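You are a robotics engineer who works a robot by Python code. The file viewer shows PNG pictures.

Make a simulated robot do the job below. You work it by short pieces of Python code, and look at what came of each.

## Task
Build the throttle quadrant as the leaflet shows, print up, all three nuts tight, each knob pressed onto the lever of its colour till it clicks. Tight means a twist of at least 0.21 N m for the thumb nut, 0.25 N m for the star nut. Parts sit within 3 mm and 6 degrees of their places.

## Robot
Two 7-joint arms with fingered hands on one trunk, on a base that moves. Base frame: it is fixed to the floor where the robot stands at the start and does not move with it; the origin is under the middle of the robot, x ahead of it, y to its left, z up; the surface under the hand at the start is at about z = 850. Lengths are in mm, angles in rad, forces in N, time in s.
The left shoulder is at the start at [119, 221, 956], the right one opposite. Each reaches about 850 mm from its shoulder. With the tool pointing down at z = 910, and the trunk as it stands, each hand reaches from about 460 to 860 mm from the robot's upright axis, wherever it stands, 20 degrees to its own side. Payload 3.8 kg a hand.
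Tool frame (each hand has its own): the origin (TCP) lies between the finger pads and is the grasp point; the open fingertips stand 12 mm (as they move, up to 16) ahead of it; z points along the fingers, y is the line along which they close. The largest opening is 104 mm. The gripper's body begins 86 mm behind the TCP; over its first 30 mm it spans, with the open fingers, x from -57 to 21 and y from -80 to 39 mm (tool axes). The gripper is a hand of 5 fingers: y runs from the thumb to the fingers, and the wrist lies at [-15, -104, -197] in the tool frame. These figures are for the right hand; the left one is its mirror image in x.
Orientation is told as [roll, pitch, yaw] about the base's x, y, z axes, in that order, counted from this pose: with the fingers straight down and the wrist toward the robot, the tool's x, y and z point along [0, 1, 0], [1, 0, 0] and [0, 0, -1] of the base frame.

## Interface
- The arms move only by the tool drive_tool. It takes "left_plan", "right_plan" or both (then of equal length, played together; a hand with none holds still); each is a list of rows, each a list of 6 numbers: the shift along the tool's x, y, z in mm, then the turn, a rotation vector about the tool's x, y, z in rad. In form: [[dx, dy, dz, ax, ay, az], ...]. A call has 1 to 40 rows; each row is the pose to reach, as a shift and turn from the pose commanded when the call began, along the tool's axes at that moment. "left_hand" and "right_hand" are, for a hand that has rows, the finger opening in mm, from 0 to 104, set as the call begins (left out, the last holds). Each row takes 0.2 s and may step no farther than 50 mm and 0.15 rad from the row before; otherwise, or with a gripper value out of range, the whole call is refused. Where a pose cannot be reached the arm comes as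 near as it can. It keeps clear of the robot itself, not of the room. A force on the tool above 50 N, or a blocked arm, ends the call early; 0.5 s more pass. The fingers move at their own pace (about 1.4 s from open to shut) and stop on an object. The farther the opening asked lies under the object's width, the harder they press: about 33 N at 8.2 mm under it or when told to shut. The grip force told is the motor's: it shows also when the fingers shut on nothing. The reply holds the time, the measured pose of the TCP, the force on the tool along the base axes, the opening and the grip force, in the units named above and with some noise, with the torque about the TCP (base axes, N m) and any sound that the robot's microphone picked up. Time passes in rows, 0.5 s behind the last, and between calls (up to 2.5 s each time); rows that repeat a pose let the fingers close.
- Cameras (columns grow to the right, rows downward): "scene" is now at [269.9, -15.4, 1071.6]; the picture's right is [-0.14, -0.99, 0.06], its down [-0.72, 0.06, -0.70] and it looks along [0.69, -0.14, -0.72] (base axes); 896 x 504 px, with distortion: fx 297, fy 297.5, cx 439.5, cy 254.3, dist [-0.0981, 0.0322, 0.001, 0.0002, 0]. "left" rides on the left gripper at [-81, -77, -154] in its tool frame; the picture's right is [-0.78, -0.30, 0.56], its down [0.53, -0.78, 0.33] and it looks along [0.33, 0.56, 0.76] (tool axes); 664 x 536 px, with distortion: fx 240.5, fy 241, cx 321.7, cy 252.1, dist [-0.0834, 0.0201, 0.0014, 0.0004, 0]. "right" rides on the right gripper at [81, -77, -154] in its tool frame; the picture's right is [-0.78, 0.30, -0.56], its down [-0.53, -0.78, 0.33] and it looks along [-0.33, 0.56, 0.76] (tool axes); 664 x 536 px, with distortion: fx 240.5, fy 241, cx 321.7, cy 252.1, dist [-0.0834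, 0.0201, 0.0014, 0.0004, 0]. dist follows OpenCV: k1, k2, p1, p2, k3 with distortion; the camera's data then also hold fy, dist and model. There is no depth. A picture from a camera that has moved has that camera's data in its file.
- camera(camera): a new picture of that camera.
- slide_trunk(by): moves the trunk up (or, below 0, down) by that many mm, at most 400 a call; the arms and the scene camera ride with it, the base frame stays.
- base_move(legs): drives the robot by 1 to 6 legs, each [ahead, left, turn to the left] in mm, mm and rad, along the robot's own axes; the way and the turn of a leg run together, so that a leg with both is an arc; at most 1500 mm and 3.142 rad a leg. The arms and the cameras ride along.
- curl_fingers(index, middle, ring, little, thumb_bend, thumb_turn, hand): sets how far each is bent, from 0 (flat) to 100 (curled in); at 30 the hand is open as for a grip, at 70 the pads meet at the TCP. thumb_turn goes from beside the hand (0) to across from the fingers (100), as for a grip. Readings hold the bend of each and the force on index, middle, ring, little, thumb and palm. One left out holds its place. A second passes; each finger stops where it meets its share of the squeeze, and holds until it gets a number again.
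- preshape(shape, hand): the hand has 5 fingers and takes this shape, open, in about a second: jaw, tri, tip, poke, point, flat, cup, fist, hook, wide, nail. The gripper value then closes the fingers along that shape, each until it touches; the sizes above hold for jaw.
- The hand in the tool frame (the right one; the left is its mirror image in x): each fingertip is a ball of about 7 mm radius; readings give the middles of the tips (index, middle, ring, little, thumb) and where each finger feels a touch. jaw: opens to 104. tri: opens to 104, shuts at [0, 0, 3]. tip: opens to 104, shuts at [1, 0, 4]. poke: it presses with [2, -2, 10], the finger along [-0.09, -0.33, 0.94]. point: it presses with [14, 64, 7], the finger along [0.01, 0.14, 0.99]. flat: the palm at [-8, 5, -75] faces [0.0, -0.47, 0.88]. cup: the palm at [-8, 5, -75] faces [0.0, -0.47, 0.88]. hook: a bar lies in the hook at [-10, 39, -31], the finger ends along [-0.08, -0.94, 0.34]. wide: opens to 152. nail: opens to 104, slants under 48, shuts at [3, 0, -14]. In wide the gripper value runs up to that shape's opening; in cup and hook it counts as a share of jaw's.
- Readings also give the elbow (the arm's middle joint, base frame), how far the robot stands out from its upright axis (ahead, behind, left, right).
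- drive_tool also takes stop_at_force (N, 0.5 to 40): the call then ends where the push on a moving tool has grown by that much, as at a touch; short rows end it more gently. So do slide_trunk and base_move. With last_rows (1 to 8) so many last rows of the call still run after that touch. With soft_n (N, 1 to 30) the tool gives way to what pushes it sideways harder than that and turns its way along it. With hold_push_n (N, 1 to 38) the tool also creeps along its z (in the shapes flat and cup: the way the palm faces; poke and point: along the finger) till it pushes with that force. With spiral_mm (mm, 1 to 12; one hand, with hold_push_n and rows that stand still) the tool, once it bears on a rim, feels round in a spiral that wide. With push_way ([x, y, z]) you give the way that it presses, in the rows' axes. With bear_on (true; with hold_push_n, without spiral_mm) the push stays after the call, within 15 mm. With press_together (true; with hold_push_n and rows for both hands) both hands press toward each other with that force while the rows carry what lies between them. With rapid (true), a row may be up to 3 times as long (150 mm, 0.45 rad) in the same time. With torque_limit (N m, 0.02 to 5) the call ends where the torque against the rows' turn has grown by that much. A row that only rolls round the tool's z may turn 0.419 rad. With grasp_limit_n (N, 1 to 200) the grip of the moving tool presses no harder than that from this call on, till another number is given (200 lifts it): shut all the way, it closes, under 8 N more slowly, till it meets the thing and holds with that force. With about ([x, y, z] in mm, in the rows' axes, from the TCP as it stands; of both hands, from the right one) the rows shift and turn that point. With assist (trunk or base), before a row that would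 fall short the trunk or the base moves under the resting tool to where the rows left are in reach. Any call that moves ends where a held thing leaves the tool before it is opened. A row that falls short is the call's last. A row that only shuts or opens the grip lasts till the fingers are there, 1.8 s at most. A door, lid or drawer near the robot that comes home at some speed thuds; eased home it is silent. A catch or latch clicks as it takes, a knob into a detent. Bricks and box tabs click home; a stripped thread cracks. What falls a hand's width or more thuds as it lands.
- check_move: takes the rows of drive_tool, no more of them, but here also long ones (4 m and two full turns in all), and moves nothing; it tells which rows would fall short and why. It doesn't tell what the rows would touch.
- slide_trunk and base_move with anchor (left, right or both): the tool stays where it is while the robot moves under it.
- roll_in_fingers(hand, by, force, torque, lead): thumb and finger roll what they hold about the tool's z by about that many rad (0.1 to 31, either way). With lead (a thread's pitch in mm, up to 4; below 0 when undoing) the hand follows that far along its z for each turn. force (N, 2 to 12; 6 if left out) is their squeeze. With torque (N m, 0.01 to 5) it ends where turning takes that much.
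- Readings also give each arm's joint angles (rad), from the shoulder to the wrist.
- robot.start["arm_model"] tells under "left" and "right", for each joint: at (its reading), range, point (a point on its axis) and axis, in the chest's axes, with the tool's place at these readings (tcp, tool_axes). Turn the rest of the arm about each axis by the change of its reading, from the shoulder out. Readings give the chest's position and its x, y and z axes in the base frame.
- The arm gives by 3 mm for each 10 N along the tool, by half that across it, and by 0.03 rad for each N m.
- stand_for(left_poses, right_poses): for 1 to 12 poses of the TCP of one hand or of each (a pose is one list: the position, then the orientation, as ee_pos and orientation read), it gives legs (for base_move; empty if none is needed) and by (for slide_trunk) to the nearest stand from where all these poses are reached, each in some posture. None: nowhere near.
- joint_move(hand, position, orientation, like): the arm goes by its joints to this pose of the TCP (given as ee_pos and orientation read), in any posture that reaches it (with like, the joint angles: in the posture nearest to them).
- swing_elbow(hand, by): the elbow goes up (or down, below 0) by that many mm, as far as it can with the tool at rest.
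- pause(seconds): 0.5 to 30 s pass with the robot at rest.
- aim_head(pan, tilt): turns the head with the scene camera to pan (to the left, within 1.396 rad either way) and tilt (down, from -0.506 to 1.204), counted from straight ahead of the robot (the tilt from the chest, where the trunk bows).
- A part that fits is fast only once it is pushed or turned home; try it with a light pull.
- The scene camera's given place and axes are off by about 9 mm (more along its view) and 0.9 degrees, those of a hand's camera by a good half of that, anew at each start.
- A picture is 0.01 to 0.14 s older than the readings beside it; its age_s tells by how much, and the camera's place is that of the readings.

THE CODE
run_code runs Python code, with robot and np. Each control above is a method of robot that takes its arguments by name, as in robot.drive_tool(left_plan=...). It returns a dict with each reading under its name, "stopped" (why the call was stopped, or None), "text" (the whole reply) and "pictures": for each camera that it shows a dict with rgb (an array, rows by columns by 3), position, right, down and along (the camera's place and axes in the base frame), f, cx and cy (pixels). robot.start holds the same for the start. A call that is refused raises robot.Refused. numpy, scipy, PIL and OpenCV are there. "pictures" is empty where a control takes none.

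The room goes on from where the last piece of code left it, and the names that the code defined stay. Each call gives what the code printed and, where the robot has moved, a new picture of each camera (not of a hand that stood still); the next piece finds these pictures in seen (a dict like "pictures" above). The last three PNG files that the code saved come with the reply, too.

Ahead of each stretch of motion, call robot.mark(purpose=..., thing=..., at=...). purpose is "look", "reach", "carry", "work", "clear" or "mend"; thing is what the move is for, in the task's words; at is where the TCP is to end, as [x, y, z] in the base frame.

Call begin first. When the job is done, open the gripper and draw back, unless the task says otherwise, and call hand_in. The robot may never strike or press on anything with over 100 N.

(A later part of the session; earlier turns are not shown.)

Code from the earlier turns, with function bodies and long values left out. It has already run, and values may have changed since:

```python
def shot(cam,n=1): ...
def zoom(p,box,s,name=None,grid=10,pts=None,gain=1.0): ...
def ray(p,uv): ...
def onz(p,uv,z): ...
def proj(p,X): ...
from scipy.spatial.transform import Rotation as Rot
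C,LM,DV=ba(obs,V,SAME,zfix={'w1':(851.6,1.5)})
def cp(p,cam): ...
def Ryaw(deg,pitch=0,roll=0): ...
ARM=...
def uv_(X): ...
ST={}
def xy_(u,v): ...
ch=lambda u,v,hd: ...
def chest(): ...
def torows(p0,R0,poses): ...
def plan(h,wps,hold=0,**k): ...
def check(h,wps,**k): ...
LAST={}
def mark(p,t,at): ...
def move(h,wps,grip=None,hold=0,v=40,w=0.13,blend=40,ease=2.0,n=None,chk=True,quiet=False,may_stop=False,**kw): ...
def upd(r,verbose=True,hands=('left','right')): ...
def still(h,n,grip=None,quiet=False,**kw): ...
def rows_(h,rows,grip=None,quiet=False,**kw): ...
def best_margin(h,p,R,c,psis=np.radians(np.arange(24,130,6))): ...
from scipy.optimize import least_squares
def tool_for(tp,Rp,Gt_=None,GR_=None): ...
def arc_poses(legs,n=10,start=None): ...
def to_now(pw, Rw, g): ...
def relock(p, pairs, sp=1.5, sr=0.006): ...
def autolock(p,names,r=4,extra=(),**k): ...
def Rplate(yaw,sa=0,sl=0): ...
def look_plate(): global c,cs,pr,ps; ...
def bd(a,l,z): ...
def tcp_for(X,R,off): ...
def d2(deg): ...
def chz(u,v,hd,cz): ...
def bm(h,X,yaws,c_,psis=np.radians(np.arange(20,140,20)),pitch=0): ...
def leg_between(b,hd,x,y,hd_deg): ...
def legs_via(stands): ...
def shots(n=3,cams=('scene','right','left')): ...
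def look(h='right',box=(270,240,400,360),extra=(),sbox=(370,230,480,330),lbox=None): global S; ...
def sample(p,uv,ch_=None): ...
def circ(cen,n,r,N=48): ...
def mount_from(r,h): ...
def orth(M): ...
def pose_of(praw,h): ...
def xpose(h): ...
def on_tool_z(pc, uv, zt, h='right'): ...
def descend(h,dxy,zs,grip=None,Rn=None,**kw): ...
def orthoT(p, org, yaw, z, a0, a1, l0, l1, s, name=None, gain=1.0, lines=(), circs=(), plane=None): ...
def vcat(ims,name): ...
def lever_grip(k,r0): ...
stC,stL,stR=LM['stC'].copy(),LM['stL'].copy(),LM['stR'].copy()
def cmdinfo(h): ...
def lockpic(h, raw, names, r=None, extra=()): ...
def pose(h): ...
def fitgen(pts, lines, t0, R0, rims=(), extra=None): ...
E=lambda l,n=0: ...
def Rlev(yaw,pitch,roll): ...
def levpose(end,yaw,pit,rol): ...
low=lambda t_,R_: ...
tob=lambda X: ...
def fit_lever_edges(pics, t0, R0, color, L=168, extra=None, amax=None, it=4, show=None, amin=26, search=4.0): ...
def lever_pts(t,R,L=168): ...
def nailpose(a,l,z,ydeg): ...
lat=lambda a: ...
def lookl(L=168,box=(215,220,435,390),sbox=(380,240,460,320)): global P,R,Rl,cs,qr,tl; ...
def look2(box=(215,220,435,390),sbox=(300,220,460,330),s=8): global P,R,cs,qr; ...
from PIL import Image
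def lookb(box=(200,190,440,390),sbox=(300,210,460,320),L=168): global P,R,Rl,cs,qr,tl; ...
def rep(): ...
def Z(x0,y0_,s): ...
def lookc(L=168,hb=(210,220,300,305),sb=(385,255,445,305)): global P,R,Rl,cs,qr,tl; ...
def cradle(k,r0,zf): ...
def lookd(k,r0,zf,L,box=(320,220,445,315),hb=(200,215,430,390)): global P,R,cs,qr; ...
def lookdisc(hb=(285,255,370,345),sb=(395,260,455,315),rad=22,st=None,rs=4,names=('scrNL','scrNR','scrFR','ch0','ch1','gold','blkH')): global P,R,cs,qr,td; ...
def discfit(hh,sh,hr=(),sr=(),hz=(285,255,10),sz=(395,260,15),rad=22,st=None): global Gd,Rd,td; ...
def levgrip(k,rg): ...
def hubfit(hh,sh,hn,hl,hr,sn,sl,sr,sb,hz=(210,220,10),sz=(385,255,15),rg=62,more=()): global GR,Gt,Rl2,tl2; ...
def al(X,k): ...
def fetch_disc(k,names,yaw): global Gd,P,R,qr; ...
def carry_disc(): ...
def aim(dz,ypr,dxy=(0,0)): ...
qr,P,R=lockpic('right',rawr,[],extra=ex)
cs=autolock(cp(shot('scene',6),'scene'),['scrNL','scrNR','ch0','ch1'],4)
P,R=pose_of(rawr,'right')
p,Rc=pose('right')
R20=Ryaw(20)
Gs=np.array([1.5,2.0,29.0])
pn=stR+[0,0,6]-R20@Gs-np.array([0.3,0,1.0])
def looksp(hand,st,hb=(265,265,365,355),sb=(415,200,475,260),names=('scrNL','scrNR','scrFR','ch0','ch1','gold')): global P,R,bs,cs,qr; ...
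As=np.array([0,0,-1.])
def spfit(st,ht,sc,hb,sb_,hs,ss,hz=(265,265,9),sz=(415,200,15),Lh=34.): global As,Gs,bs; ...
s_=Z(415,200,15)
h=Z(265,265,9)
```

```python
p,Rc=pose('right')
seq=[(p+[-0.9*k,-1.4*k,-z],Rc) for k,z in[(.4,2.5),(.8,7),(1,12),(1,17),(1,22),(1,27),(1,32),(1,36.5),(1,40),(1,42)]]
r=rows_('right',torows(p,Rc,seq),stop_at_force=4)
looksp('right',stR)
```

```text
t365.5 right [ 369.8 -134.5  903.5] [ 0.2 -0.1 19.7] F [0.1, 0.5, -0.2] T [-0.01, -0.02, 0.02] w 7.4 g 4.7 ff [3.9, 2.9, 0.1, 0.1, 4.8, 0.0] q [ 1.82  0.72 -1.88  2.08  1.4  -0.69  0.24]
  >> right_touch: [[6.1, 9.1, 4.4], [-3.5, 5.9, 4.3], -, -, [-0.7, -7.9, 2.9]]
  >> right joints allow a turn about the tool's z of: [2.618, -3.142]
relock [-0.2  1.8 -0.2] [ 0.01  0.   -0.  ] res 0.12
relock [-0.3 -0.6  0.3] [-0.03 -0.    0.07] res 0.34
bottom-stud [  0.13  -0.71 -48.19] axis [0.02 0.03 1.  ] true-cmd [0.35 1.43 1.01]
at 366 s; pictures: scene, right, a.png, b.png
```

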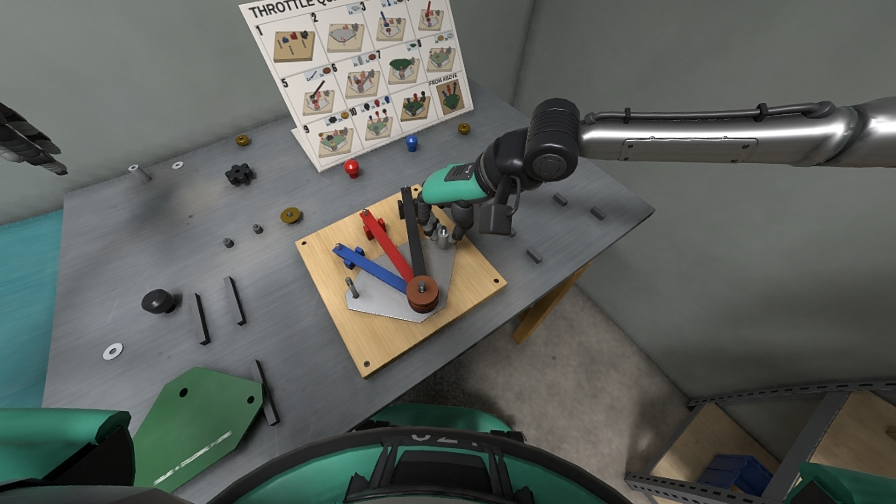

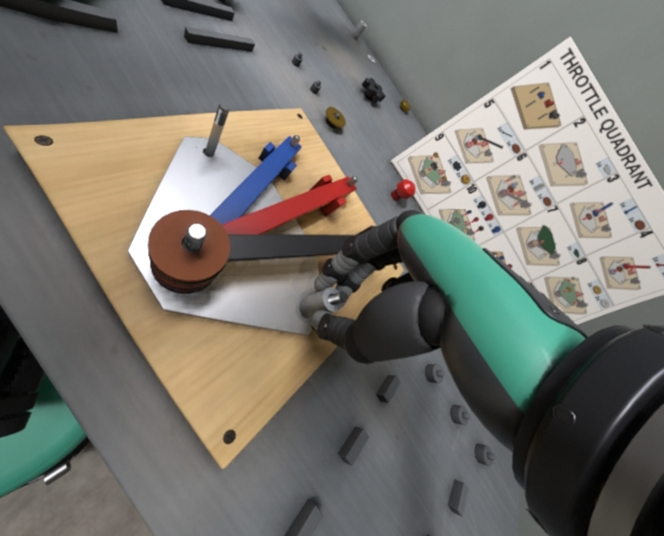

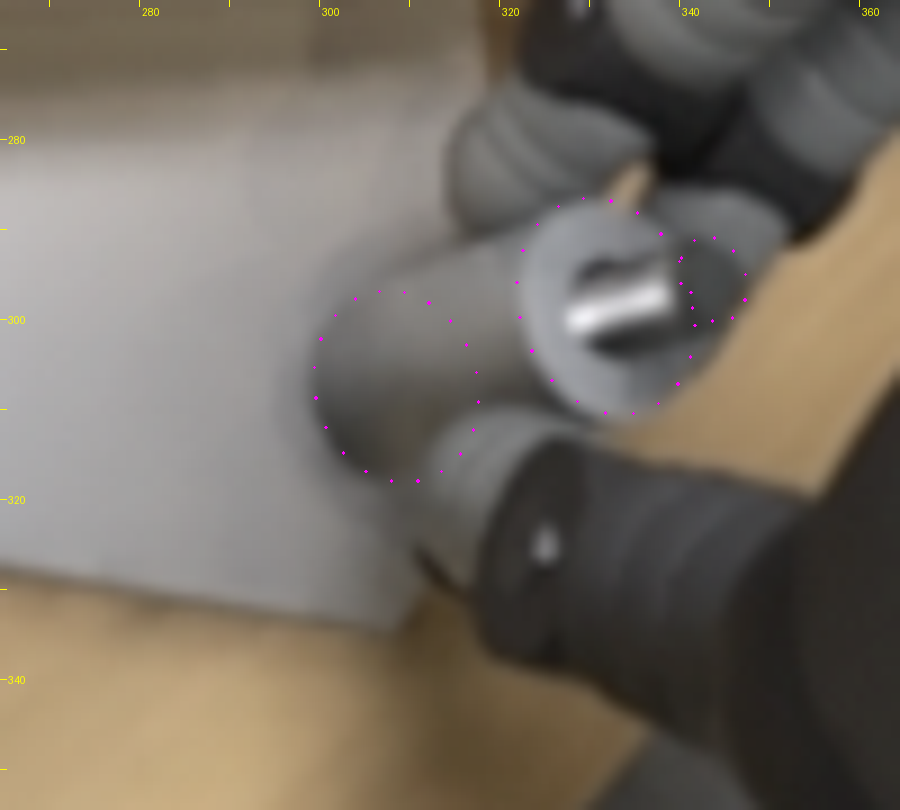

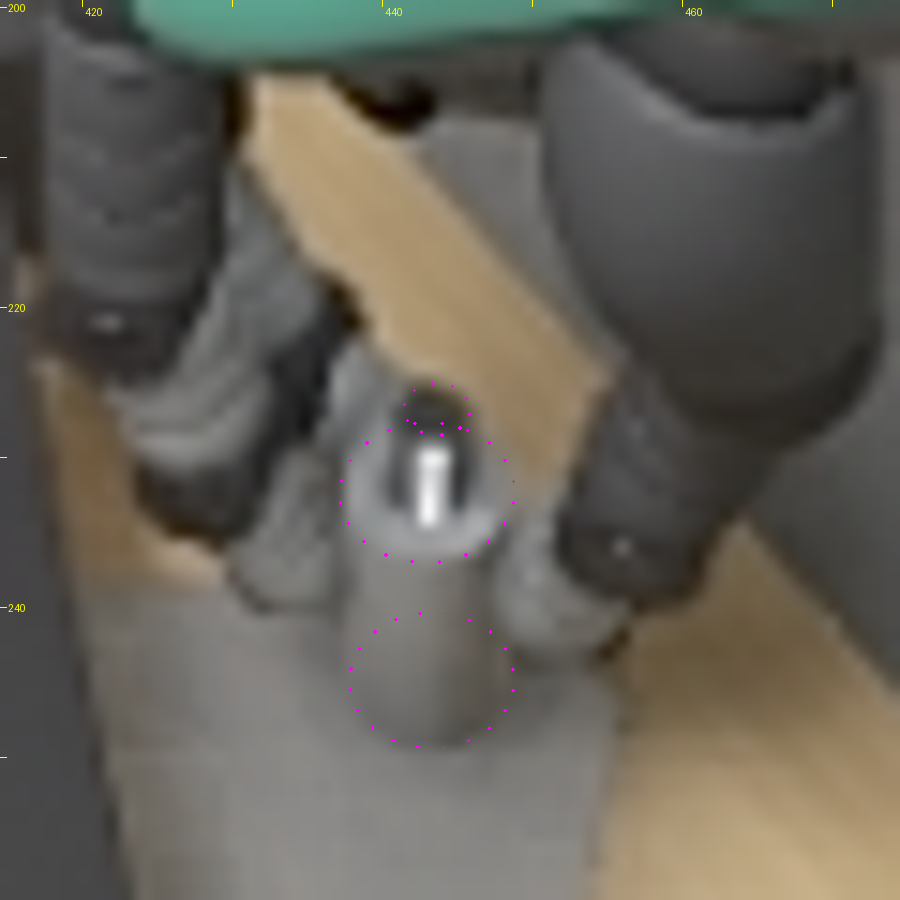

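```python
rl=shot('left',4); pl_=cp(rl,'left')
W=np.array([np.r_[xy_(u_,v_),850] for u_ in(980,) for v_ in range(100,520,20)])
zoom(pl_,(150,100,600,450),2,'a.png',pts=proj(pl_,np.r_[W,[LM['sp2'],LM['w2'],LM['tn2'],LM['star']]]))
c_=chest()
for y in(-40,-20,0,20,40):
    for pit in(0,):
        m,q=best_margin('left',LM['sp2']-[0,0,5],Ryaw(y,pit),c_); print('sp2',y,round(m,2),None if q is None else q.round(2))
for y in(-60,-90,-120,-150,-180):
    print('stL',y,[ (round(m,2),None if q is None else q.round(1)) for m,q in[best_margin('left',stL+[0,0,z],Ryaw(y),c_) for z in(35,-20)]])
print(ARM['left']['rng'].round(2),ST['left_joint angles'])
```

```text
sp2 -40 0.38 [ 1.59  1.05 -1.91  0.41  2.37 -0.83 -0.74]
sp2 -20 0.74 [ 1.54  1.2  -1.66  0.77  1.66 -0.72  0.07]
sp2 0 0.83 [ 1.57  1.19 -1.68  0.87  1.28 -0.82  0.7 ]
sp2 20 0.78 [ 1.57  1.1  -1.69  0.81  1.1  -1.01  1.11]
sp2 40 0.52 [ 1.66  0.9  -1.95  0.56  1.26 -1.13  1.38]
stL -60 [(-1, None), (-1, None)]
stL -90 [(-1, None), (-1, None)]
stL -120 [(-1, None), (np.float64(0.01), array([ 2.2,  1.4, -2.3,  2.5,  1.6, -0.7, -0.3]))]
stL -150 [(np.float64(0.18), array([ 2.4,  1.3, -2.3,  2.3,  2.2, -1. , -1. ])), (np.float64(0.21), array([ 2.2,  1.2, -2.3,  2.3,  2.1, -0.9, -1. ]))]
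stL -180 [(np.float64(0.35), array([ 2.1,  1.1, -2. ,  2.2,  2.3, -1.3, -1.4])), (np.float64(0.37), array([ 1.9,  1.1, -2. ,  2.1,  2.2, -1.2, -1.5]))]
[[-1.15  2.97]
 [-0.4   2.57]
 [-2.57  2.57]
 [ 0.03  2.51]
 [-2.86  2.86]
 [-2.01  2.01]
 [-3.    3.  ]] [1.714, 1.773, -1.424, 1.908, 1.061, -1.41, 1.066]
at 366 s; pictures: a.png
```

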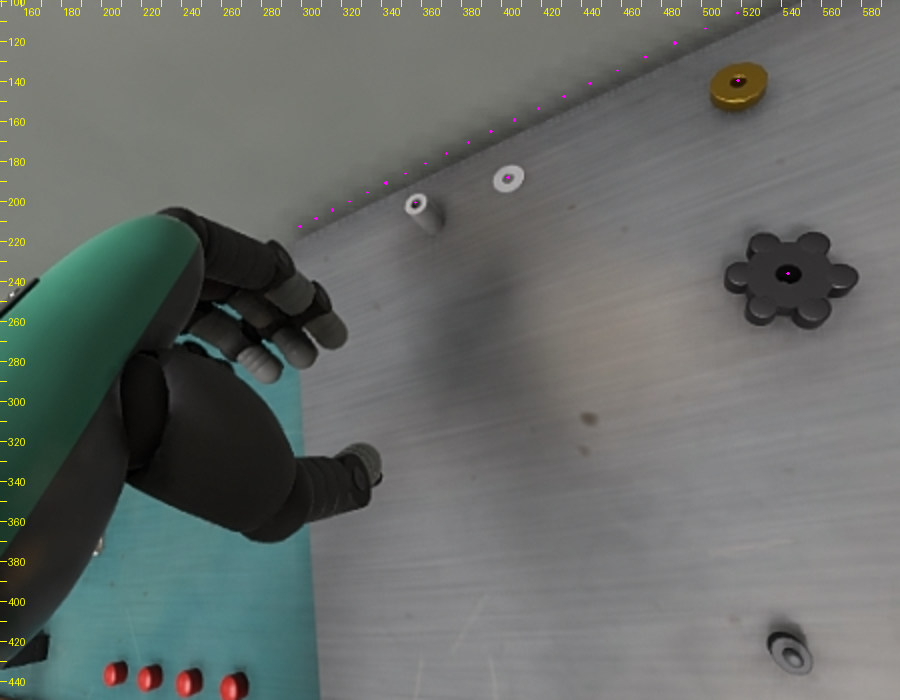

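```python
o=(np.array(qr['position'])-P)@R
for nm,uv in[('DIP 13',(328.5,266.5)),('PIP 13',(351,246)),('DIP 33',(333,255)),('PIP 33',(354,235)),('MCP',(408,222))]:
    d=ray(qr,np.array(uv,float))[0]@R; print(nm,[(o+d*(x-o[0])/d[0]).round(1) for x in(12,16,19)])
print([uv_(onz(pl_,Z(150,100,2)(*q),850).ravel()).round(0) for q in[(330,227),(450,168),(600,98),(750,28)]], uv_(LM['sp2']),uv_(LM['w2']),uv_(LM['tn2']))
zoom(pl_,(300,130,460,240),6,'a.png',gain=1.5)
```

```text
DIP 13 [array([12. , 25.8, -4.3]), array([ 16. ,  20.5, -12.1]), array([ 19. ,  16.6, -17.9])]
PIP 13 [array([ 12. ,  35.9, -27.6]), array([ 16. ,  30.1, -34.1]), array([ 19. ,  25.7, -39. ])]
DIP 33 [array([12. , 36.7, -5.3]), array([ 16. ,  30.9, -13. ]), array([ 19. ,  26.5, -18.8])]
PIP 33 [array([ 12. ,  46.8, -27.3]), array([ 16. ,  40.4, -33.8]), array([ 19. ,  35.6, -38.7])]
MCP [array([ 12. ,  30.1, -78.5]), array([ 16. ,  24.6, -82.3]), array([ 19. ,  20.4, -85. ])]
[array([962., 465.]), array([963., 340.]), array([963., 218.]), array([963., 120.])] [918.29 364.92] [929.33 298.79] [915.45 148.6 ]
at 366 s; pictures: a.png
```

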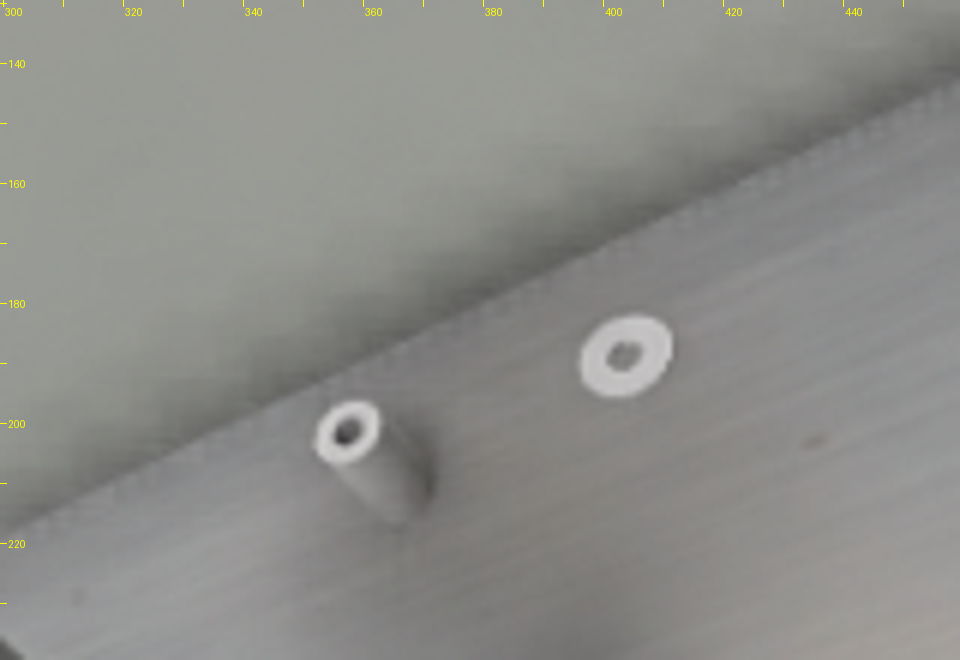

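```python
import linecache
Image.fromarray(robot.start['pictures']['scene']['rgb']).save('a.png')
cs=autolock(cp(shot('scene',8),'scene'),['scrNL','scrNR','ch0','ch1'],4)
zoom(cs,(120,340,300,500),5,'b.png',gain=1.3)
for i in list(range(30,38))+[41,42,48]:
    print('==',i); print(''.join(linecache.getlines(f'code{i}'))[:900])
```

```text
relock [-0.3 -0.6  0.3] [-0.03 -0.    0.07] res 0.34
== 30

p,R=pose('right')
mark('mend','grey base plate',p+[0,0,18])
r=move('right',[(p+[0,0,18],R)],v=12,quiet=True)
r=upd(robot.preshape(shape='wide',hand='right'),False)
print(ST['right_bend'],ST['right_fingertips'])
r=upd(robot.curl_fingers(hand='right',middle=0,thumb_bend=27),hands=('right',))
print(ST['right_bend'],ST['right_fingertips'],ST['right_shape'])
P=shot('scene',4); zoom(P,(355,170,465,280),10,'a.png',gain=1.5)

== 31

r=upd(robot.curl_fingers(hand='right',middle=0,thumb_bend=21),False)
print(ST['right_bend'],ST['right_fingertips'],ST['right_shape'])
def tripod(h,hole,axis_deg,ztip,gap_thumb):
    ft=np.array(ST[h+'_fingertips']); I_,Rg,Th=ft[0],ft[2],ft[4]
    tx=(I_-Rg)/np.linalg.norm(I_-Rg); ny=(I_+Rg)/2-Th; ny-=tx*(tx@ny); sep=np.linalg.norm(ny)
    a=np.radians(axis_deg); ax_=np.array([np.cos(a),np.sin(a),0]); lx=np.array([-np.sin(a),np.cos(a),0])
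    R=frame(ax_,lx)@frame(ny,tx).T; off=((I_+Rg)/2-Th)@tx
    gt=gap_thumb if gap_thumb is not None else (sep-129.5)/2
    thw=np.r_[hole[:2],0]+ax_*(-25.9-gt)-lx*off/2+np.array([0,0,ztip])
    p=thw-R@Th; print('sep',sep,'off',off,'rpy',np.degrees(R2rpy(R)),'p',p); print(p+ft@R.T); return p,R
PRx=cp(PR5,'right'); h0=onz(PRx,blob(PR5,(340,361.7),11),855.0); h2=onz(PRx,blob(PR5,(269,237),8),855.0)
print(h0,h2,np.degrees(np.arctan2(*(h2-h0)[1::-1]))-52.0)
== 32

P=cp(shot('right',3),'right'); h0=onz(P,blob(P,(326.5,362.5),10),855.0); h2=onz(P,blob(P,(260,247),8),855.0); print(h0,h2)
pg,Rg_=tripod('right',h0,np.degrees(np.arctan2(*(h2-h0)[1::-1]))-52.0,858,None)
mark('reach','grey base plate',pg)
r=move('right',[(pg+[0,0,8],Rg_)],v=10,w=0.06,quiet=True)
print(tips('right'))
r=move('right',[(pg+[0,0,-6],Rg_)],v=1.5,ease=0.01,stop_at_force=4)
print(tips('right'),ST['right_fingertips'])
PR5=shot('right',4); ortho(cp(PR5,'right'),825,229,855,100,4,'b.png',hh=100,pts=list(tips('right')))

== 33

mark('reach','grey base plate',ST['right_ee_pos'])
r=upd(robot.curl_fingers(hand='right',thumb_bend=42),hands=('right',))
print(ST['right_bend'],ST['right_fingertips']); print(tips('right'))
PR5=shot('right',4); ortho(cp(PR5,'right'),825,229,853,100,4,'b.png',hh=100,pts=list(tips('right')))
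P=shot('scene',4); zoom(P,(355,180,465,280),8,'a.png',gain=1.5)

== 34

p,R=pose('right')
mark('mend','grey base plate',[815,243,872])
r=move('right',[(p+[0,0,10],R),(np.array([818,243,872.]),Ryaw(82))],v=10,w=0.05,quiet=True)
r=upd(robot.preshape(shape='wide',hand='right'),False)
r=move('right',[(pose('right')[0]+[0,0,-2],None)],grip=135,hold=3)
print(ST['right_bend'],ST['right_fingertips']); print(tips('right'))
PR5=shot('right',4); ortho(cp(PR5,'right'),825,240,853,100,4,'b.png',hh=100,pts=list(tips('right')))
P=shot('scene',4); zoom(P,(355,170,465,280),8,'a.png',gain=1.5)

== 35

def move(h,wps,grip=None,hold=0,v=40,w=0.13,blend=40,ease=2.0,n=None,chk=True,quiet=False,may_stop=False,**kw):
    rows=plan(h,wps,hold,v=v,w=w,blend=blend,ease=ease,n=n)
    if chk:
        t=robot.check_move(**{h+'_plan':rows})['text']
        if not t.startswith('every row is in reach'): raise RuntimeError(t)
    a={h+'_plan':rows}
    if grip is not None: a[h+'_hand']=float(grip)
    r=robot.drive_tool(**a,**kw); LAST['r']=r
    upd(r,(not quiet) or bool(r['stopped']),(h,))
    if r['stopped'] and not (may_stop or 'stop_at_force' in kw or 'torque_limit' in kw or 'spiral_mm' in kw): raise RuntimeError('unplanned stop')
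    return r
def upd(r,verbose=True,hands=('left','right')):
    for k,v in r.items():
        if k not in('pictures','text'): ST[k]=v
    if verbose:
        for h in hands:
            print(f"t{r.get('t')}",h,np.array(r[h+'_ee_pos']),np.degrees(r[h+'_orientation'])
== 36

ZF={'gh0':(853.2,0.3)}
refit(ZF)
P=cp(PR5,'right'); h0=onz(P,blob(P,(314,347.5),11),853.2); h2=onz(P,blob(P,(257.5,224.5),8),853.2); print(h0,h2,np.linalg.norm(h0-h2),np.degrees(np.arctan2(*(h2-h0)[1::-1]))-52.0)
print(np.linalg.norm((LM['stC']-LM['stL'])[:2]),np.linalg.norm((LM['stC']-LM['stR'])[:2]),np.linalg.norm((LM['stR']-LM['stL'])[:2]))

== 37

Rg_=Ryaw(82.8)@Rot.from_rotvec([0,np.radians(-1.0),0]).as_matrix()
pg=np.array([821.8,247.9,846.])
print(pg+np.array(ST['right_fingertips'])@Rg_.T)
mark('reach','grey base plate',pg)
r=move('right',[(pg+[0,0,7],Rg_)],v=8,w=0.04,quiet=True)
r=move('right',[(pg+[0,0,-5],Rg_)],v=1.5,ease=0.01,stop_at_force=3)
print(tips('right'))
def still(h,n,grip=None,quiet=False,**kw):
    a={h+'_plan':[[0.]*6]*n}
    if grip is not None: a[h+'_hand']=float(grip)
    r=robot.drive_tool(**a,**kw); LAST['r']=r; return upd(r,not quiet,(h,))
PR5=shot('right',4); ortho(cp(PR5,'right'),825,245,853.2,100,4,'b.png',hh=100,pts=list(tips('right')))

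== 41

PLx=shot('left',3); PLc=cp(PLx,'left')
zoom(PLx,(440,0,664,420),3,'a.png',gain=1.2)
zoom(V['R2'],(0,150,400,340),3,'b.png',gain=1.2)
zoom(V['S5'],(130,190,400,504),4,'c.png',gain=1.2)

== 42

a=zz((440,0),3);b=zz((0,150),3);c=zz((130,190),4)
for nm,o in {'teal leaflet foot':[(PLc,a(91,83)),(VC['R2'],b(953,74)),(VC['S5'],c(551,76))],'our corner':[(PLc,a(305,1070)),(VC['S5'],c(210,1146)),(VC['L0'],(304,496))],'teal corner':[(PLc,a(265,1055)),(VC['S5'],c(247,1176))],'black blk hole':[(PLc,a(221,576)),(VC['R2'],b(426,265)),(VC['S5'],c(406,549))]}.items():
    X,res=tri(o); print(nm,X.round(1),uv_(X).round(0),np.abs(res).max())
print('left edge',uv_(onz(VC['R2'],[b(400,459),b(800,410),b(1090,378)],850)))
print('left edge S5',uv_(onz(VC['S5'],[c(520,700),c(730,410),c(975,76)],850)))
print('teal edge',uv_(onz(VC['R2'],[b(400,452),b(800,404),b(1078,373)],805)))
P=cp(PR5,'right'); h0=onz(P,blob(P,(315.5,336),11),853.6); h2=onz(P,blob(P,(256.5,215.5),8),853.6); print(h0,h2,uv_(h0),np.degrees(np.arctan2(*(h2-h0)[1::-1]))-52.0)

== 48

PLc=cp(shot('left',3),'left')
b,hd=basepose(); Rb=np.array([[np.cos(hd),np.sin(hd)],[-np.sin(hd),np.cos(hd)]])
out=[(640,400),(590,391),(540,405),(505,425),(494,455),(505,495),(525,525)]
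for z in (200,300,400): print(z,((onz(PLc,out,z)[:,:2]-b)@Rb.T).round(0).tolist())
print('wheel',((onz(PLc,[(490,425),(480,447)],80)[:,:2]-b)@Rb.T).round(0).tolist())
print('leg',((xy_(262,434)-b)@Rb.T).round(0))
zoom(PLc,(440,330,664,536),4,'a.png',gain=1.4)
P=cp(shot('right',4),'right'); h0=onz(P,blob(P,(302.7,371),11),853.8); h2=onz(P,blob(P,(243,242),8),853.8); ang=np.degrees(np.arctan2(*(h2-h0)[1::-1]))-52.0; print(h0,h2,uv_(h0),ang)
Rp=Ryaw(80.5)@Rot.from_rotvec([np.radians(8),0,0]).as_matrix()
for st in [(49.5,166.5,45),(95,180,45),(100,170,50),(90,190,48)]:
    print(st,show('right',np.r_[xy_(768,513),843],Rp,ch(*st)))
at 366 s; pictures: a.png, b.png
```

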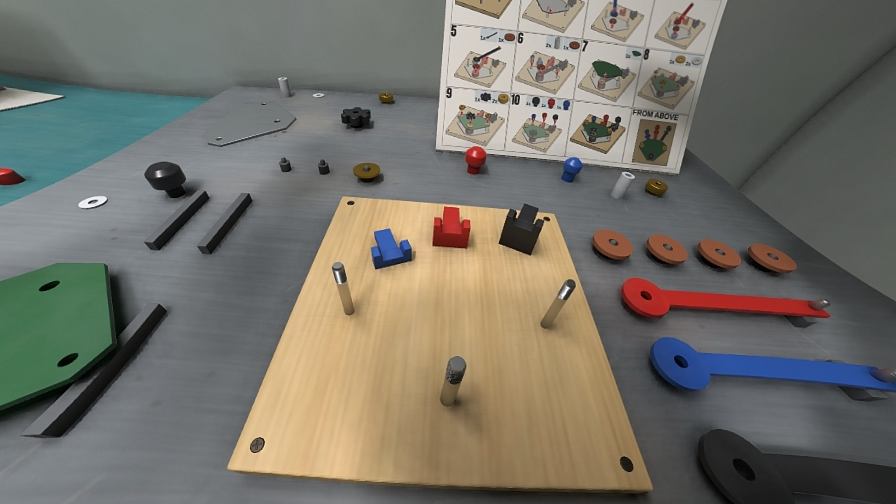

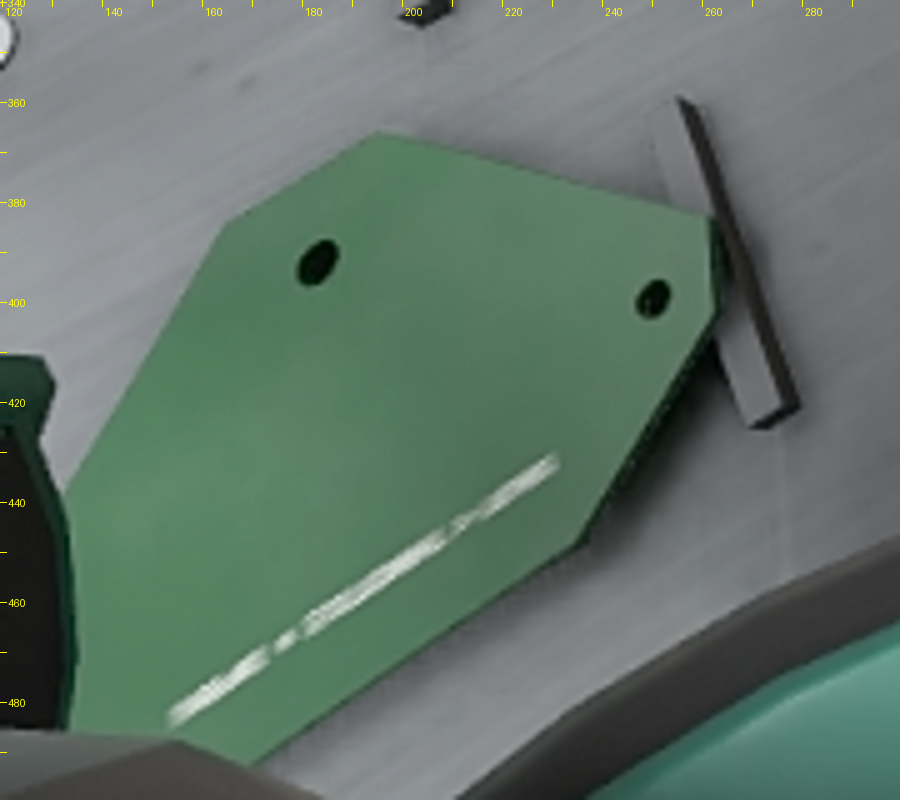

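```python
gc=np.array([409.,286.,850]); Rpick=Ryaw(-9); c_=chest()
print('place',[ (y,round(best_margin('right',bd(39,0,z),Ryaw(y),c_)[0],2)) for y in(170.4,) for z in(925,895)], best_margin('right',bd(39,0,925),Ryaw(170.4),c_)[1].round(2))
res=[]
for u_ in(-60,-100,-140,-180):
    for v_ in(180,230,280,330):
        for hd in(-20,-10,0,10):
            L,cl=legs_via([(u_,v_,hd)])
            if min(cl)<22: continue
            m,q=best_margin('right',gc,Rpick,ch(u_,v_,hd),np.radians(np.arange(30,130,15)))
            res.append((round(m,2),u_,v_,hd,min(cl),None if q is None else q.round(1)))
for x in sorted(res,key=lambda x:-x[0])[:25]: print(x)
print(legs_via([(61,175,-48)])[1][0])
```

```text
place [(170.4, np.float64(0.27)), (170.4, np.float64(0.28))] [ 1.99 -0.13 -2.    1.37  2.37 -1.71 -2.5 ]
(np.float64(0.51), -180, 180, 0, 31, array([ 1.5,  0.1, -1.6,  1.4,  0.7, -1.4,  1.5]))
(np.float64(0.33), -100, 180, -10, 26, array([ 1.3, -0.1, -1.5,  1.5,  0.5, -1.6,  1.5]))
(np.float64(0.3), -140, 180, -10, 24, array([ 1.3, -0.1, -1.5,  1.3,  0.5, -1.5,  1.4]))
(np.float64(0.26), -140, 230, -20, 26, array([ 1.3, -0.1, -1.5,  1.4,  0.5, -1.4,  1.3]))
(np.float64(0.26), -180, 180, -10, 29, array([ 1.5, -0.1, -1.7,  1.2,  0.7, -1.3,  1.4]))
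(np.float64(0.2), -180, 230, -20, 24, array([ 1.5, -0.2, -1.7,  1.2,  0.7, -1.2,  1.3]))
(np.float64(0.15), -60, 180, -20, 26, array([ 1.3, -0.2, -1.6,  1.5,  0.5, -1.6,  1.5]))
(np.float64(0.13), -100, 180, -20, 31, array([ 1.3, -0.3, -1.5,  1.3,  0.5, -1.5,  1.4]))
(np.float64(0.08), -140, 180, -20, 41, array([ 1.3, -0.3, -1.5,  1.1,  0.5, -1.4,  1.3]))
(-1, -180, 180, -20, 43, None)
79
at 366 s; pictures: none, as the robot has not moved
```

```python
def move2(wl,wr,gl=None,gr=None,kl={},kr={},**kw):
    a=plan('left',wl,**kl); b=plan('right',wr,**kr); n=max(len(a),len(b)); a+= [a[-1]]*(n-len(a)); b+=[b[-1]]*(n-len(b))
    t=robot.check_move(left_plan=a,right_plan=b)['text']
    if not t.startswith('every row is in reach'): raise RuntimeError(t)
    A=dict(left_plan=a,right_plan=b)
    if gl is not None: A['left_hand']=float(gl)
    if gr is not None: A['right_hand']=float(gr)
    r=robot.drive_tool(**A,**kw); LAST['r']=r; upd(r)
    if r['stopped'] and 'stop_at_force' not in kw: raise RuntimeError('unplanned stop')
    return r
p,Rc=pose('right')
mark('clear','white spacer',p)
r=still('right',2,grip=27,quiet=True)
RgL=Ryaw(30); SOFFL=np.array([0,1.0,-4.5]); pgL=tcp_for(LM['sp2'],RgL,SOFFL)
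mark('reach','white spacer',pgL)
r=robot.preshape(shape='tri',hand='left'); LAST['r']=r; upd(r,False)
pL,RL=pose('left')
r=move2([(pgL+[-25,4,75],Ryaw(27)),(pgL+[-4,0,24],RgL)],[(p+[0,0,48],Rc),(np.array([420,-240,985.]),Ryaw(-20))],gl=31,kl=dict(v=30,blend=30),kr=dict(v=30,blend=15))
rawl=shot('left',4); pc=cp(rawl,'left'); n=np.array([0,0,1.])
zoom(pc,(280,260,380,360),9,'a.png',pts=proj(pc,np.r_[circ(LM['sp2'],n,9,16),circ(np.r_[LM['sp2'][:2],850],n,9,16)]))
```

```text
>> left_mean force: [0.11, -0.02, 0.17]
  >> right_mean force: [-0.02, -0.13, -0.02]
t370.8 left [960.9 207.4 901.6] [ 0.   0.2 30. ] F [0.1, 0.1, 0.4] T [0.02, -0.02, -0.06] w 30.0 g 0.0 ff [0.0, 0.0, 0.1, 0.0, 0.0, 0.0] q [ 1.51  1.08 -1.47  0.8   0.95 -1.2   1.23]
t370.8 right [ 418.9 -240.6  986.2] [  0.3  -0.1 -19.9] F [-0.6, 0.3, -0.2] T [0.04, -0.04, -0.01] w 23.8 g 0.0 ff [0.0, 0.0, 0.1, 0.0, 0.1, 0.0] q [ 1.98  0.65 -1.83  1.88  1.27 -0.96  0.89]
  >> left joints allow a turn about the tool's z of: [1.222, -0.349]
  >> right joints allow a turn about the tool's z of: [2.793, -2.443]
at 371 s; pictures: scene, right, left, a.png
```

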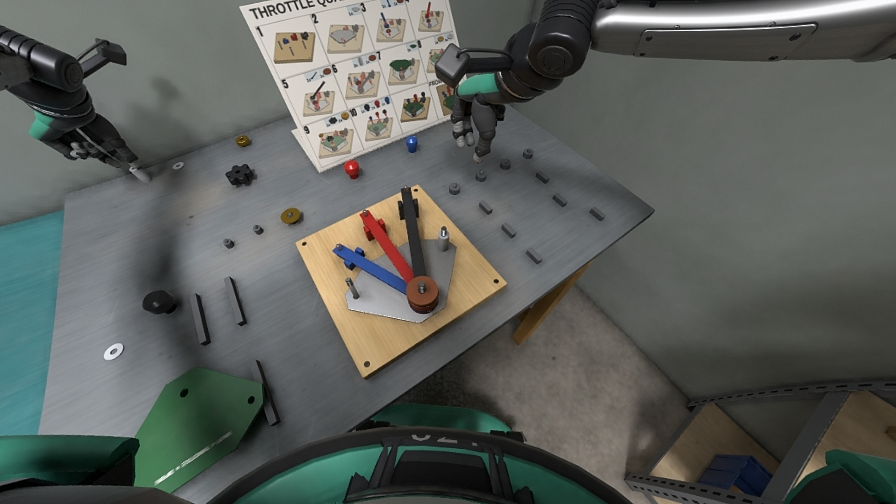

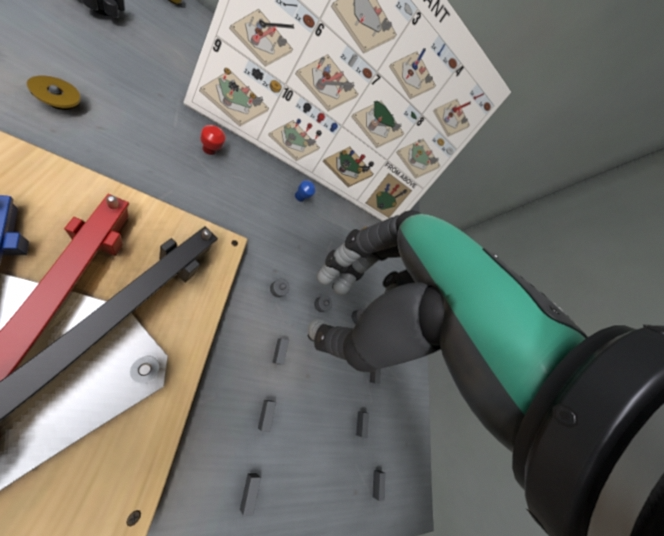

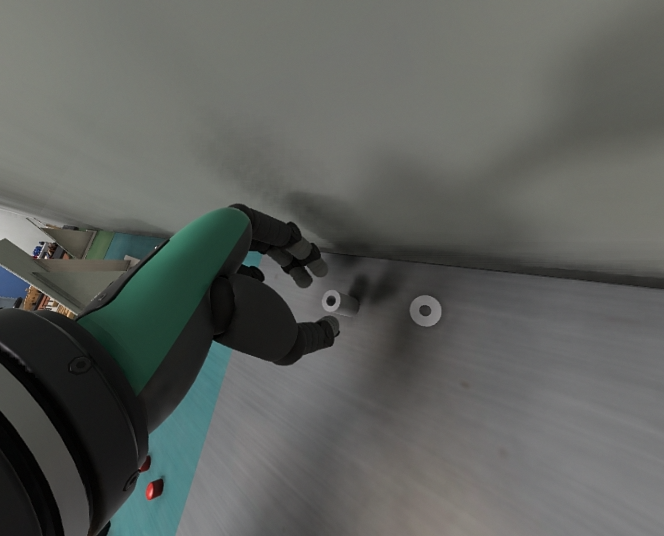

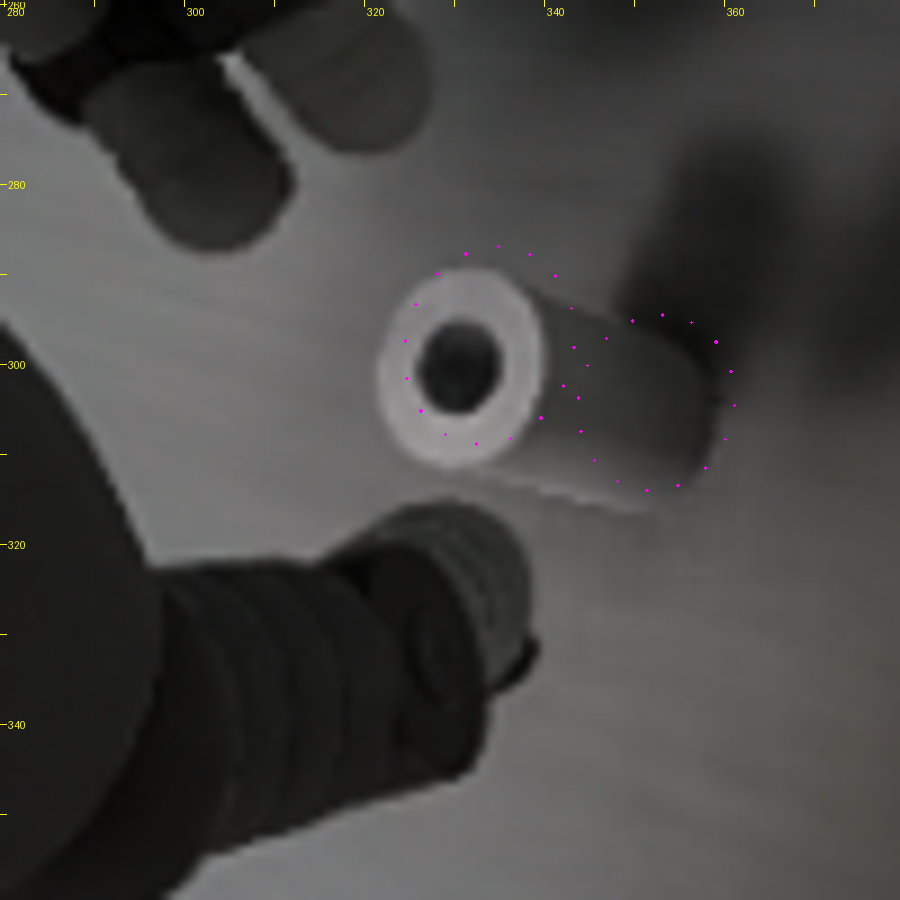

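```python
P,R=pose_of(rawl,'left'); T=cmdinfo('left')[2]; h=Z(280,260,9)
X=onz(pc,h(460,367),883.7).ravel(); print('sp top in tool',(X-P)@R, 'true-cmd(noisy)',P-pose('left')[0])
qq,Pl,Rl_=lockpic('left',rawl,['w2'],extra=[(LM['sp2'],h(460,367))]); print((LM['sp2']-Pl)@Rl_,Pl-pose('left')[0])
print(T[[0,1,4]])
o=np.array(pc['position'])
Q=np.concatenate([circ(P+R@t,(o-P-R@t)/np.linalg.norm(o-P-R@t),7.5,20) for t in T[[0,1,4]]])
zoom(pc,(270,240,370,350),8,'a.png',gain=1.8,pts=proj(pc,Q))
rr=shot('right',3); pr_=cp(rr,'right'); Pr,Rr=pose_of(rr,'right'); o=np.array(pr_['position']); Tr=cmdinfo('right')[2]
Q=np.concatenate([circ(Pr+Rr@t,(o-Pr-Rr@t)/np.linalg.norm(o-Pr-Rr@t),7.5,20) for t in Tr[[0,1,4]]])
zoom(pr_,(280,245,380,355),8,'b.png',gain=1.5,pts=proj(pr_,Q))
```

```text
sp top in tool [ 0.27  2.88 19.44] true-cmd(noisy) [0.69 1.53 0.07]
relock [ 1.9 -2.1 -0.7] [-0.01 -0.01 -0.01] res 0.45
[-0.42  2.84 18.76] [ 2.54 -0.55 -0.59]
[[ -9.23  23.24   4.08]
 [  8.91  22.     4.08]
 [  0.08 -23.11   2.83]]
at 371 s; pictures: scene, a.png, b.png
```

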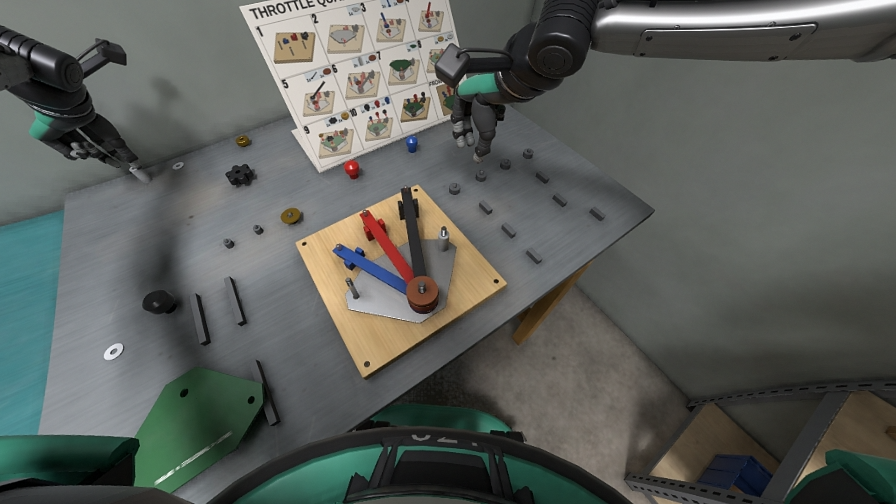

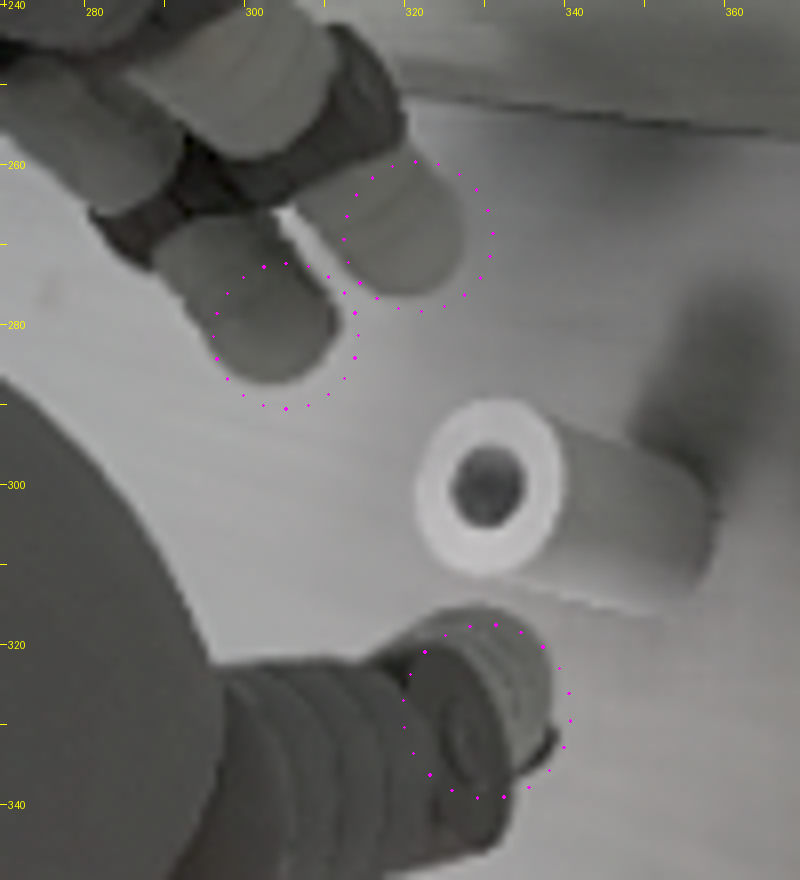

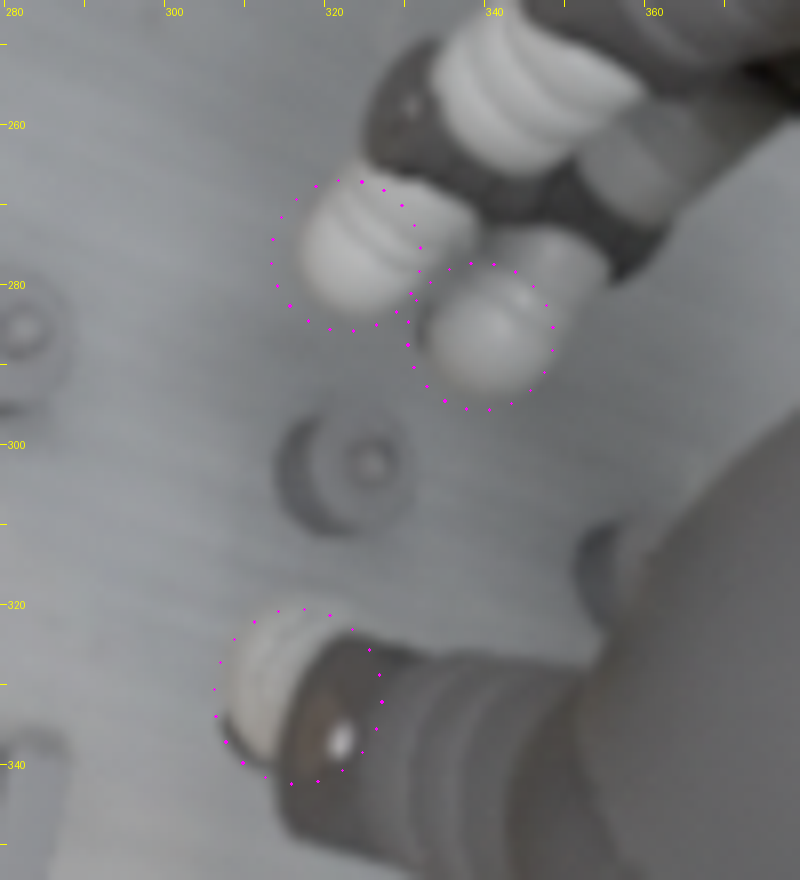

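```python
p,Rc=pose('left'); d=np.array([-0.9,0.7,23.3])
r=move('left',[(p+Rc@d,Rc)],grip=28,v=9,stop_at_force=4)
assert not r['stopped']
r=still('left',6,grip=0,grasp_limit_n=5)
print(cmdinfo('left')[2][[0,1,4]])
p,Rc=pose('left'); RL2=Ryaw(-165); GsL=np.array([0.5,2.0,29.0]); pn=stL+[0,0,7]-RL2@GsL
wps=[(p+[-3,0,30],Rc),(p+[-90,-5,110],Ryaw(10)),(np.array([680,130,1000.]),Ryaw(-70)),(pn+[30,10,30],Ryaw(-158)),(pn+[0,0,12],RL2),(pn,RL2)]
check('left',wps,v=45,w=0.14,blend=40)
```

```text
t372.4 left [962.8 207.2 879.8] [ 0.   0.2 30. ] F [-0.5, -0.6, 0.0] T [0.02, -0.01, 0.04] w 26.3 g 0.1 ff [0.0, 0.0, 0.0, 0.1, 0.0, 0.0] q [ 1.46  1.04 -1.47  0.75  0.95 -1.15  1.24]
  >> left joints allow a turn about the tool's z of: [1.222, -0.349]
t374.6 left [962.8 207.2 879.8] [ 0.   0.2 30. ] F [0.2, -0.6, -0.7] T [-0.03, 0.0, -0.03] w 9.0 g 5.5 ff [3.3, 2.1, 0.0, 0.0, 4.9, 0.0] q [ 1.46  1.04 -1.47  0.75  0.95 -1.15  1.24]
  >> left_mean force: [0.01, 0.05, -0.09]
  >> left_touch: [[-5.9, 6.9, 3.9], [4.2, 8.1, 3.9], -, -, [-0.1, -6.9, 3.2]]
  >> right_mean force: [-0.09, 0.02, 0.13]
  >> left joints allow a turn about the tool's z of: [1.222, -0.349]
[[ -8.89  10.78   4.14]
 [  9.03  11.9    4.14]
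 [ -0.15 -12.97   3.14]]
28 rows: left hand would fall short: row 25 (row 25: joint 4 at its end (1 is at the shoulder); short by 21.0 mm and 5.358 rad; another posture of the arm reaches the last pose; with assist the robot looks for a place from which the rows are in reach)
left fingertips at the last pose, as now bent (base frame): [[388.0, 32.0, 956.0], [392.0, 15.0, 956.0], [413.0, 4.0, 1024.0], [416.0, -8.0, 1029.0], [413.0, 30.0, 957.0]]
at 375 s; pictures: scene, left
```

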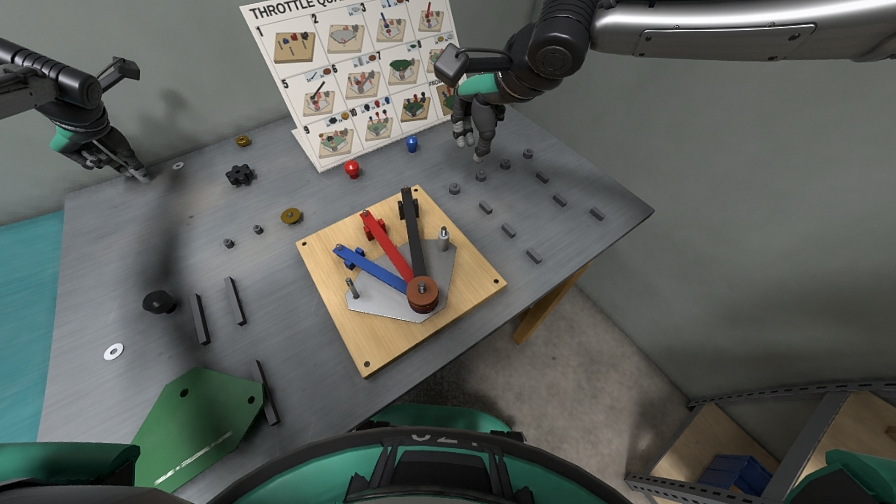

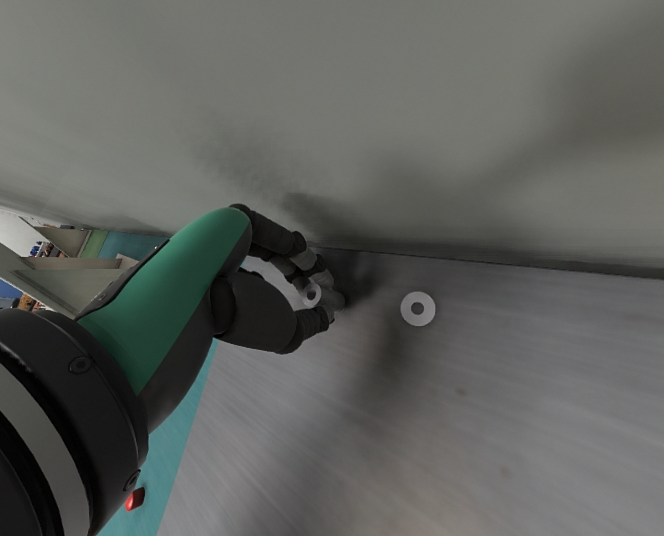

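```python
def torows(p0,R0,poses):
    out=[]; prev=np.zeros(3)
    for p,R in poses:
        rv=Rot.from_matrix(R0.T@R).as_rotvec(); a=np.linalg.norm(rv)
        if a>1e-6:
            alt=rv*(1-2*np.pi/a)
            if np.linalg.norm(alt-prev)<np.linalg.norm(rv-prev): rv=alt
        prev=rv; out.append([float(x) for x in np.r_[R0.T@(p-p0),rv]])
    return out
r_=check('left',wps,v=45,w=0.14,blend=40)
print(robot.check_move(left_plan=plan('left',wps+[(pn-[0,0,55],RL2)],v=45,w=0.14,blend=40))['text'][:200])
```

```text
28 rows: every row is in reach
left fingertips at the last pose, as now bent (base frame): [[388.0, 32.0, 956.0], [392.0, 15.0, 956.0], [413.0, 4.0, 1024.0], [416.0, -8.0, 1029.0], [413.0, 30.0, 957.0]]
every row is in reach
left fingertips at the last pose, as now bent (base frame): [[388.0, 32.0, 901.0], [392.0, 15.0, 901.0], [413.0, 4.0, 969.0], [416.0, -8.0, 974.0], [413.0, 30.0, 902.0]]
at 375 s; pictures: scene
```

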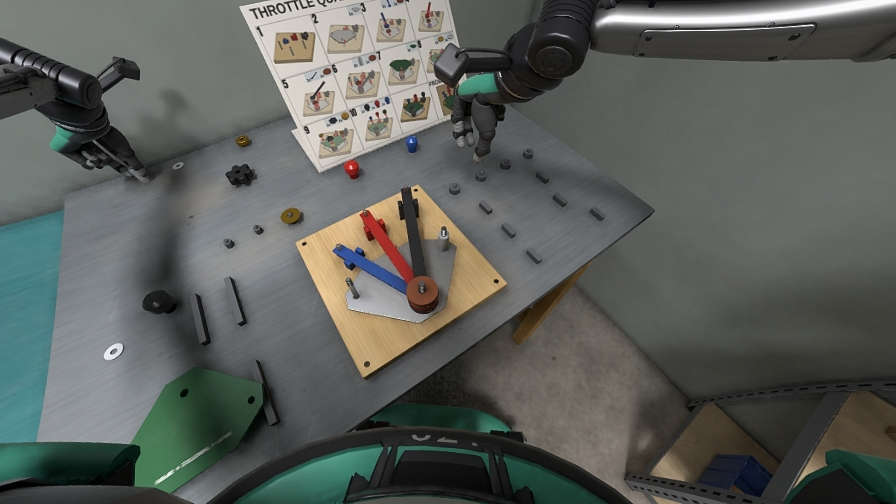

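```python
mark('carry','white spacer',pn-[0,0,54])
r=move('left',wps,v=45,w=0.14,blend=40)
Gs=GsL.copy(); As=np.array([0,0,-1.])
looksp('left',stL,hb=(280,260,380,350),sb=(310,245,370,305))
```

```text
t380.6 left [400.6  27.3 959.6] [   0.    -0.4 -165. ] F [0.1, 0.2, -0.4] T [0.03, 0.02, 0.0] w 7.8 g 5.3 ff [3.4, 2.7, 0.0, 0.0, 5.1, 0.1] q [ 1.68  1.25 -1.58  2.24  2.14 -1.25 -1.15]
  >> left_touch: [[-6.0, 7.4, 3.7], [5.0, 7.7, 3.8], -, -, [0.8, -6.7, 3.0]]
  >> left joints allow a turn about the tool's z of: [2.618, -0.698]
relock [ 4.1  1.2 -0.9] [ 0.01 -0.03 -0.  ] res 0.42
relock [-0.3 -0.6  0.1] [-0.    0.    0.01] res 0.14
bottom-stud [4.36 3.36 6.44] axis [0.01 0.   1.  ] true-cmd [ 4.71  3.26 -0.7 ]
at 381 s; pictures: scene, left, a.png, b.png
```

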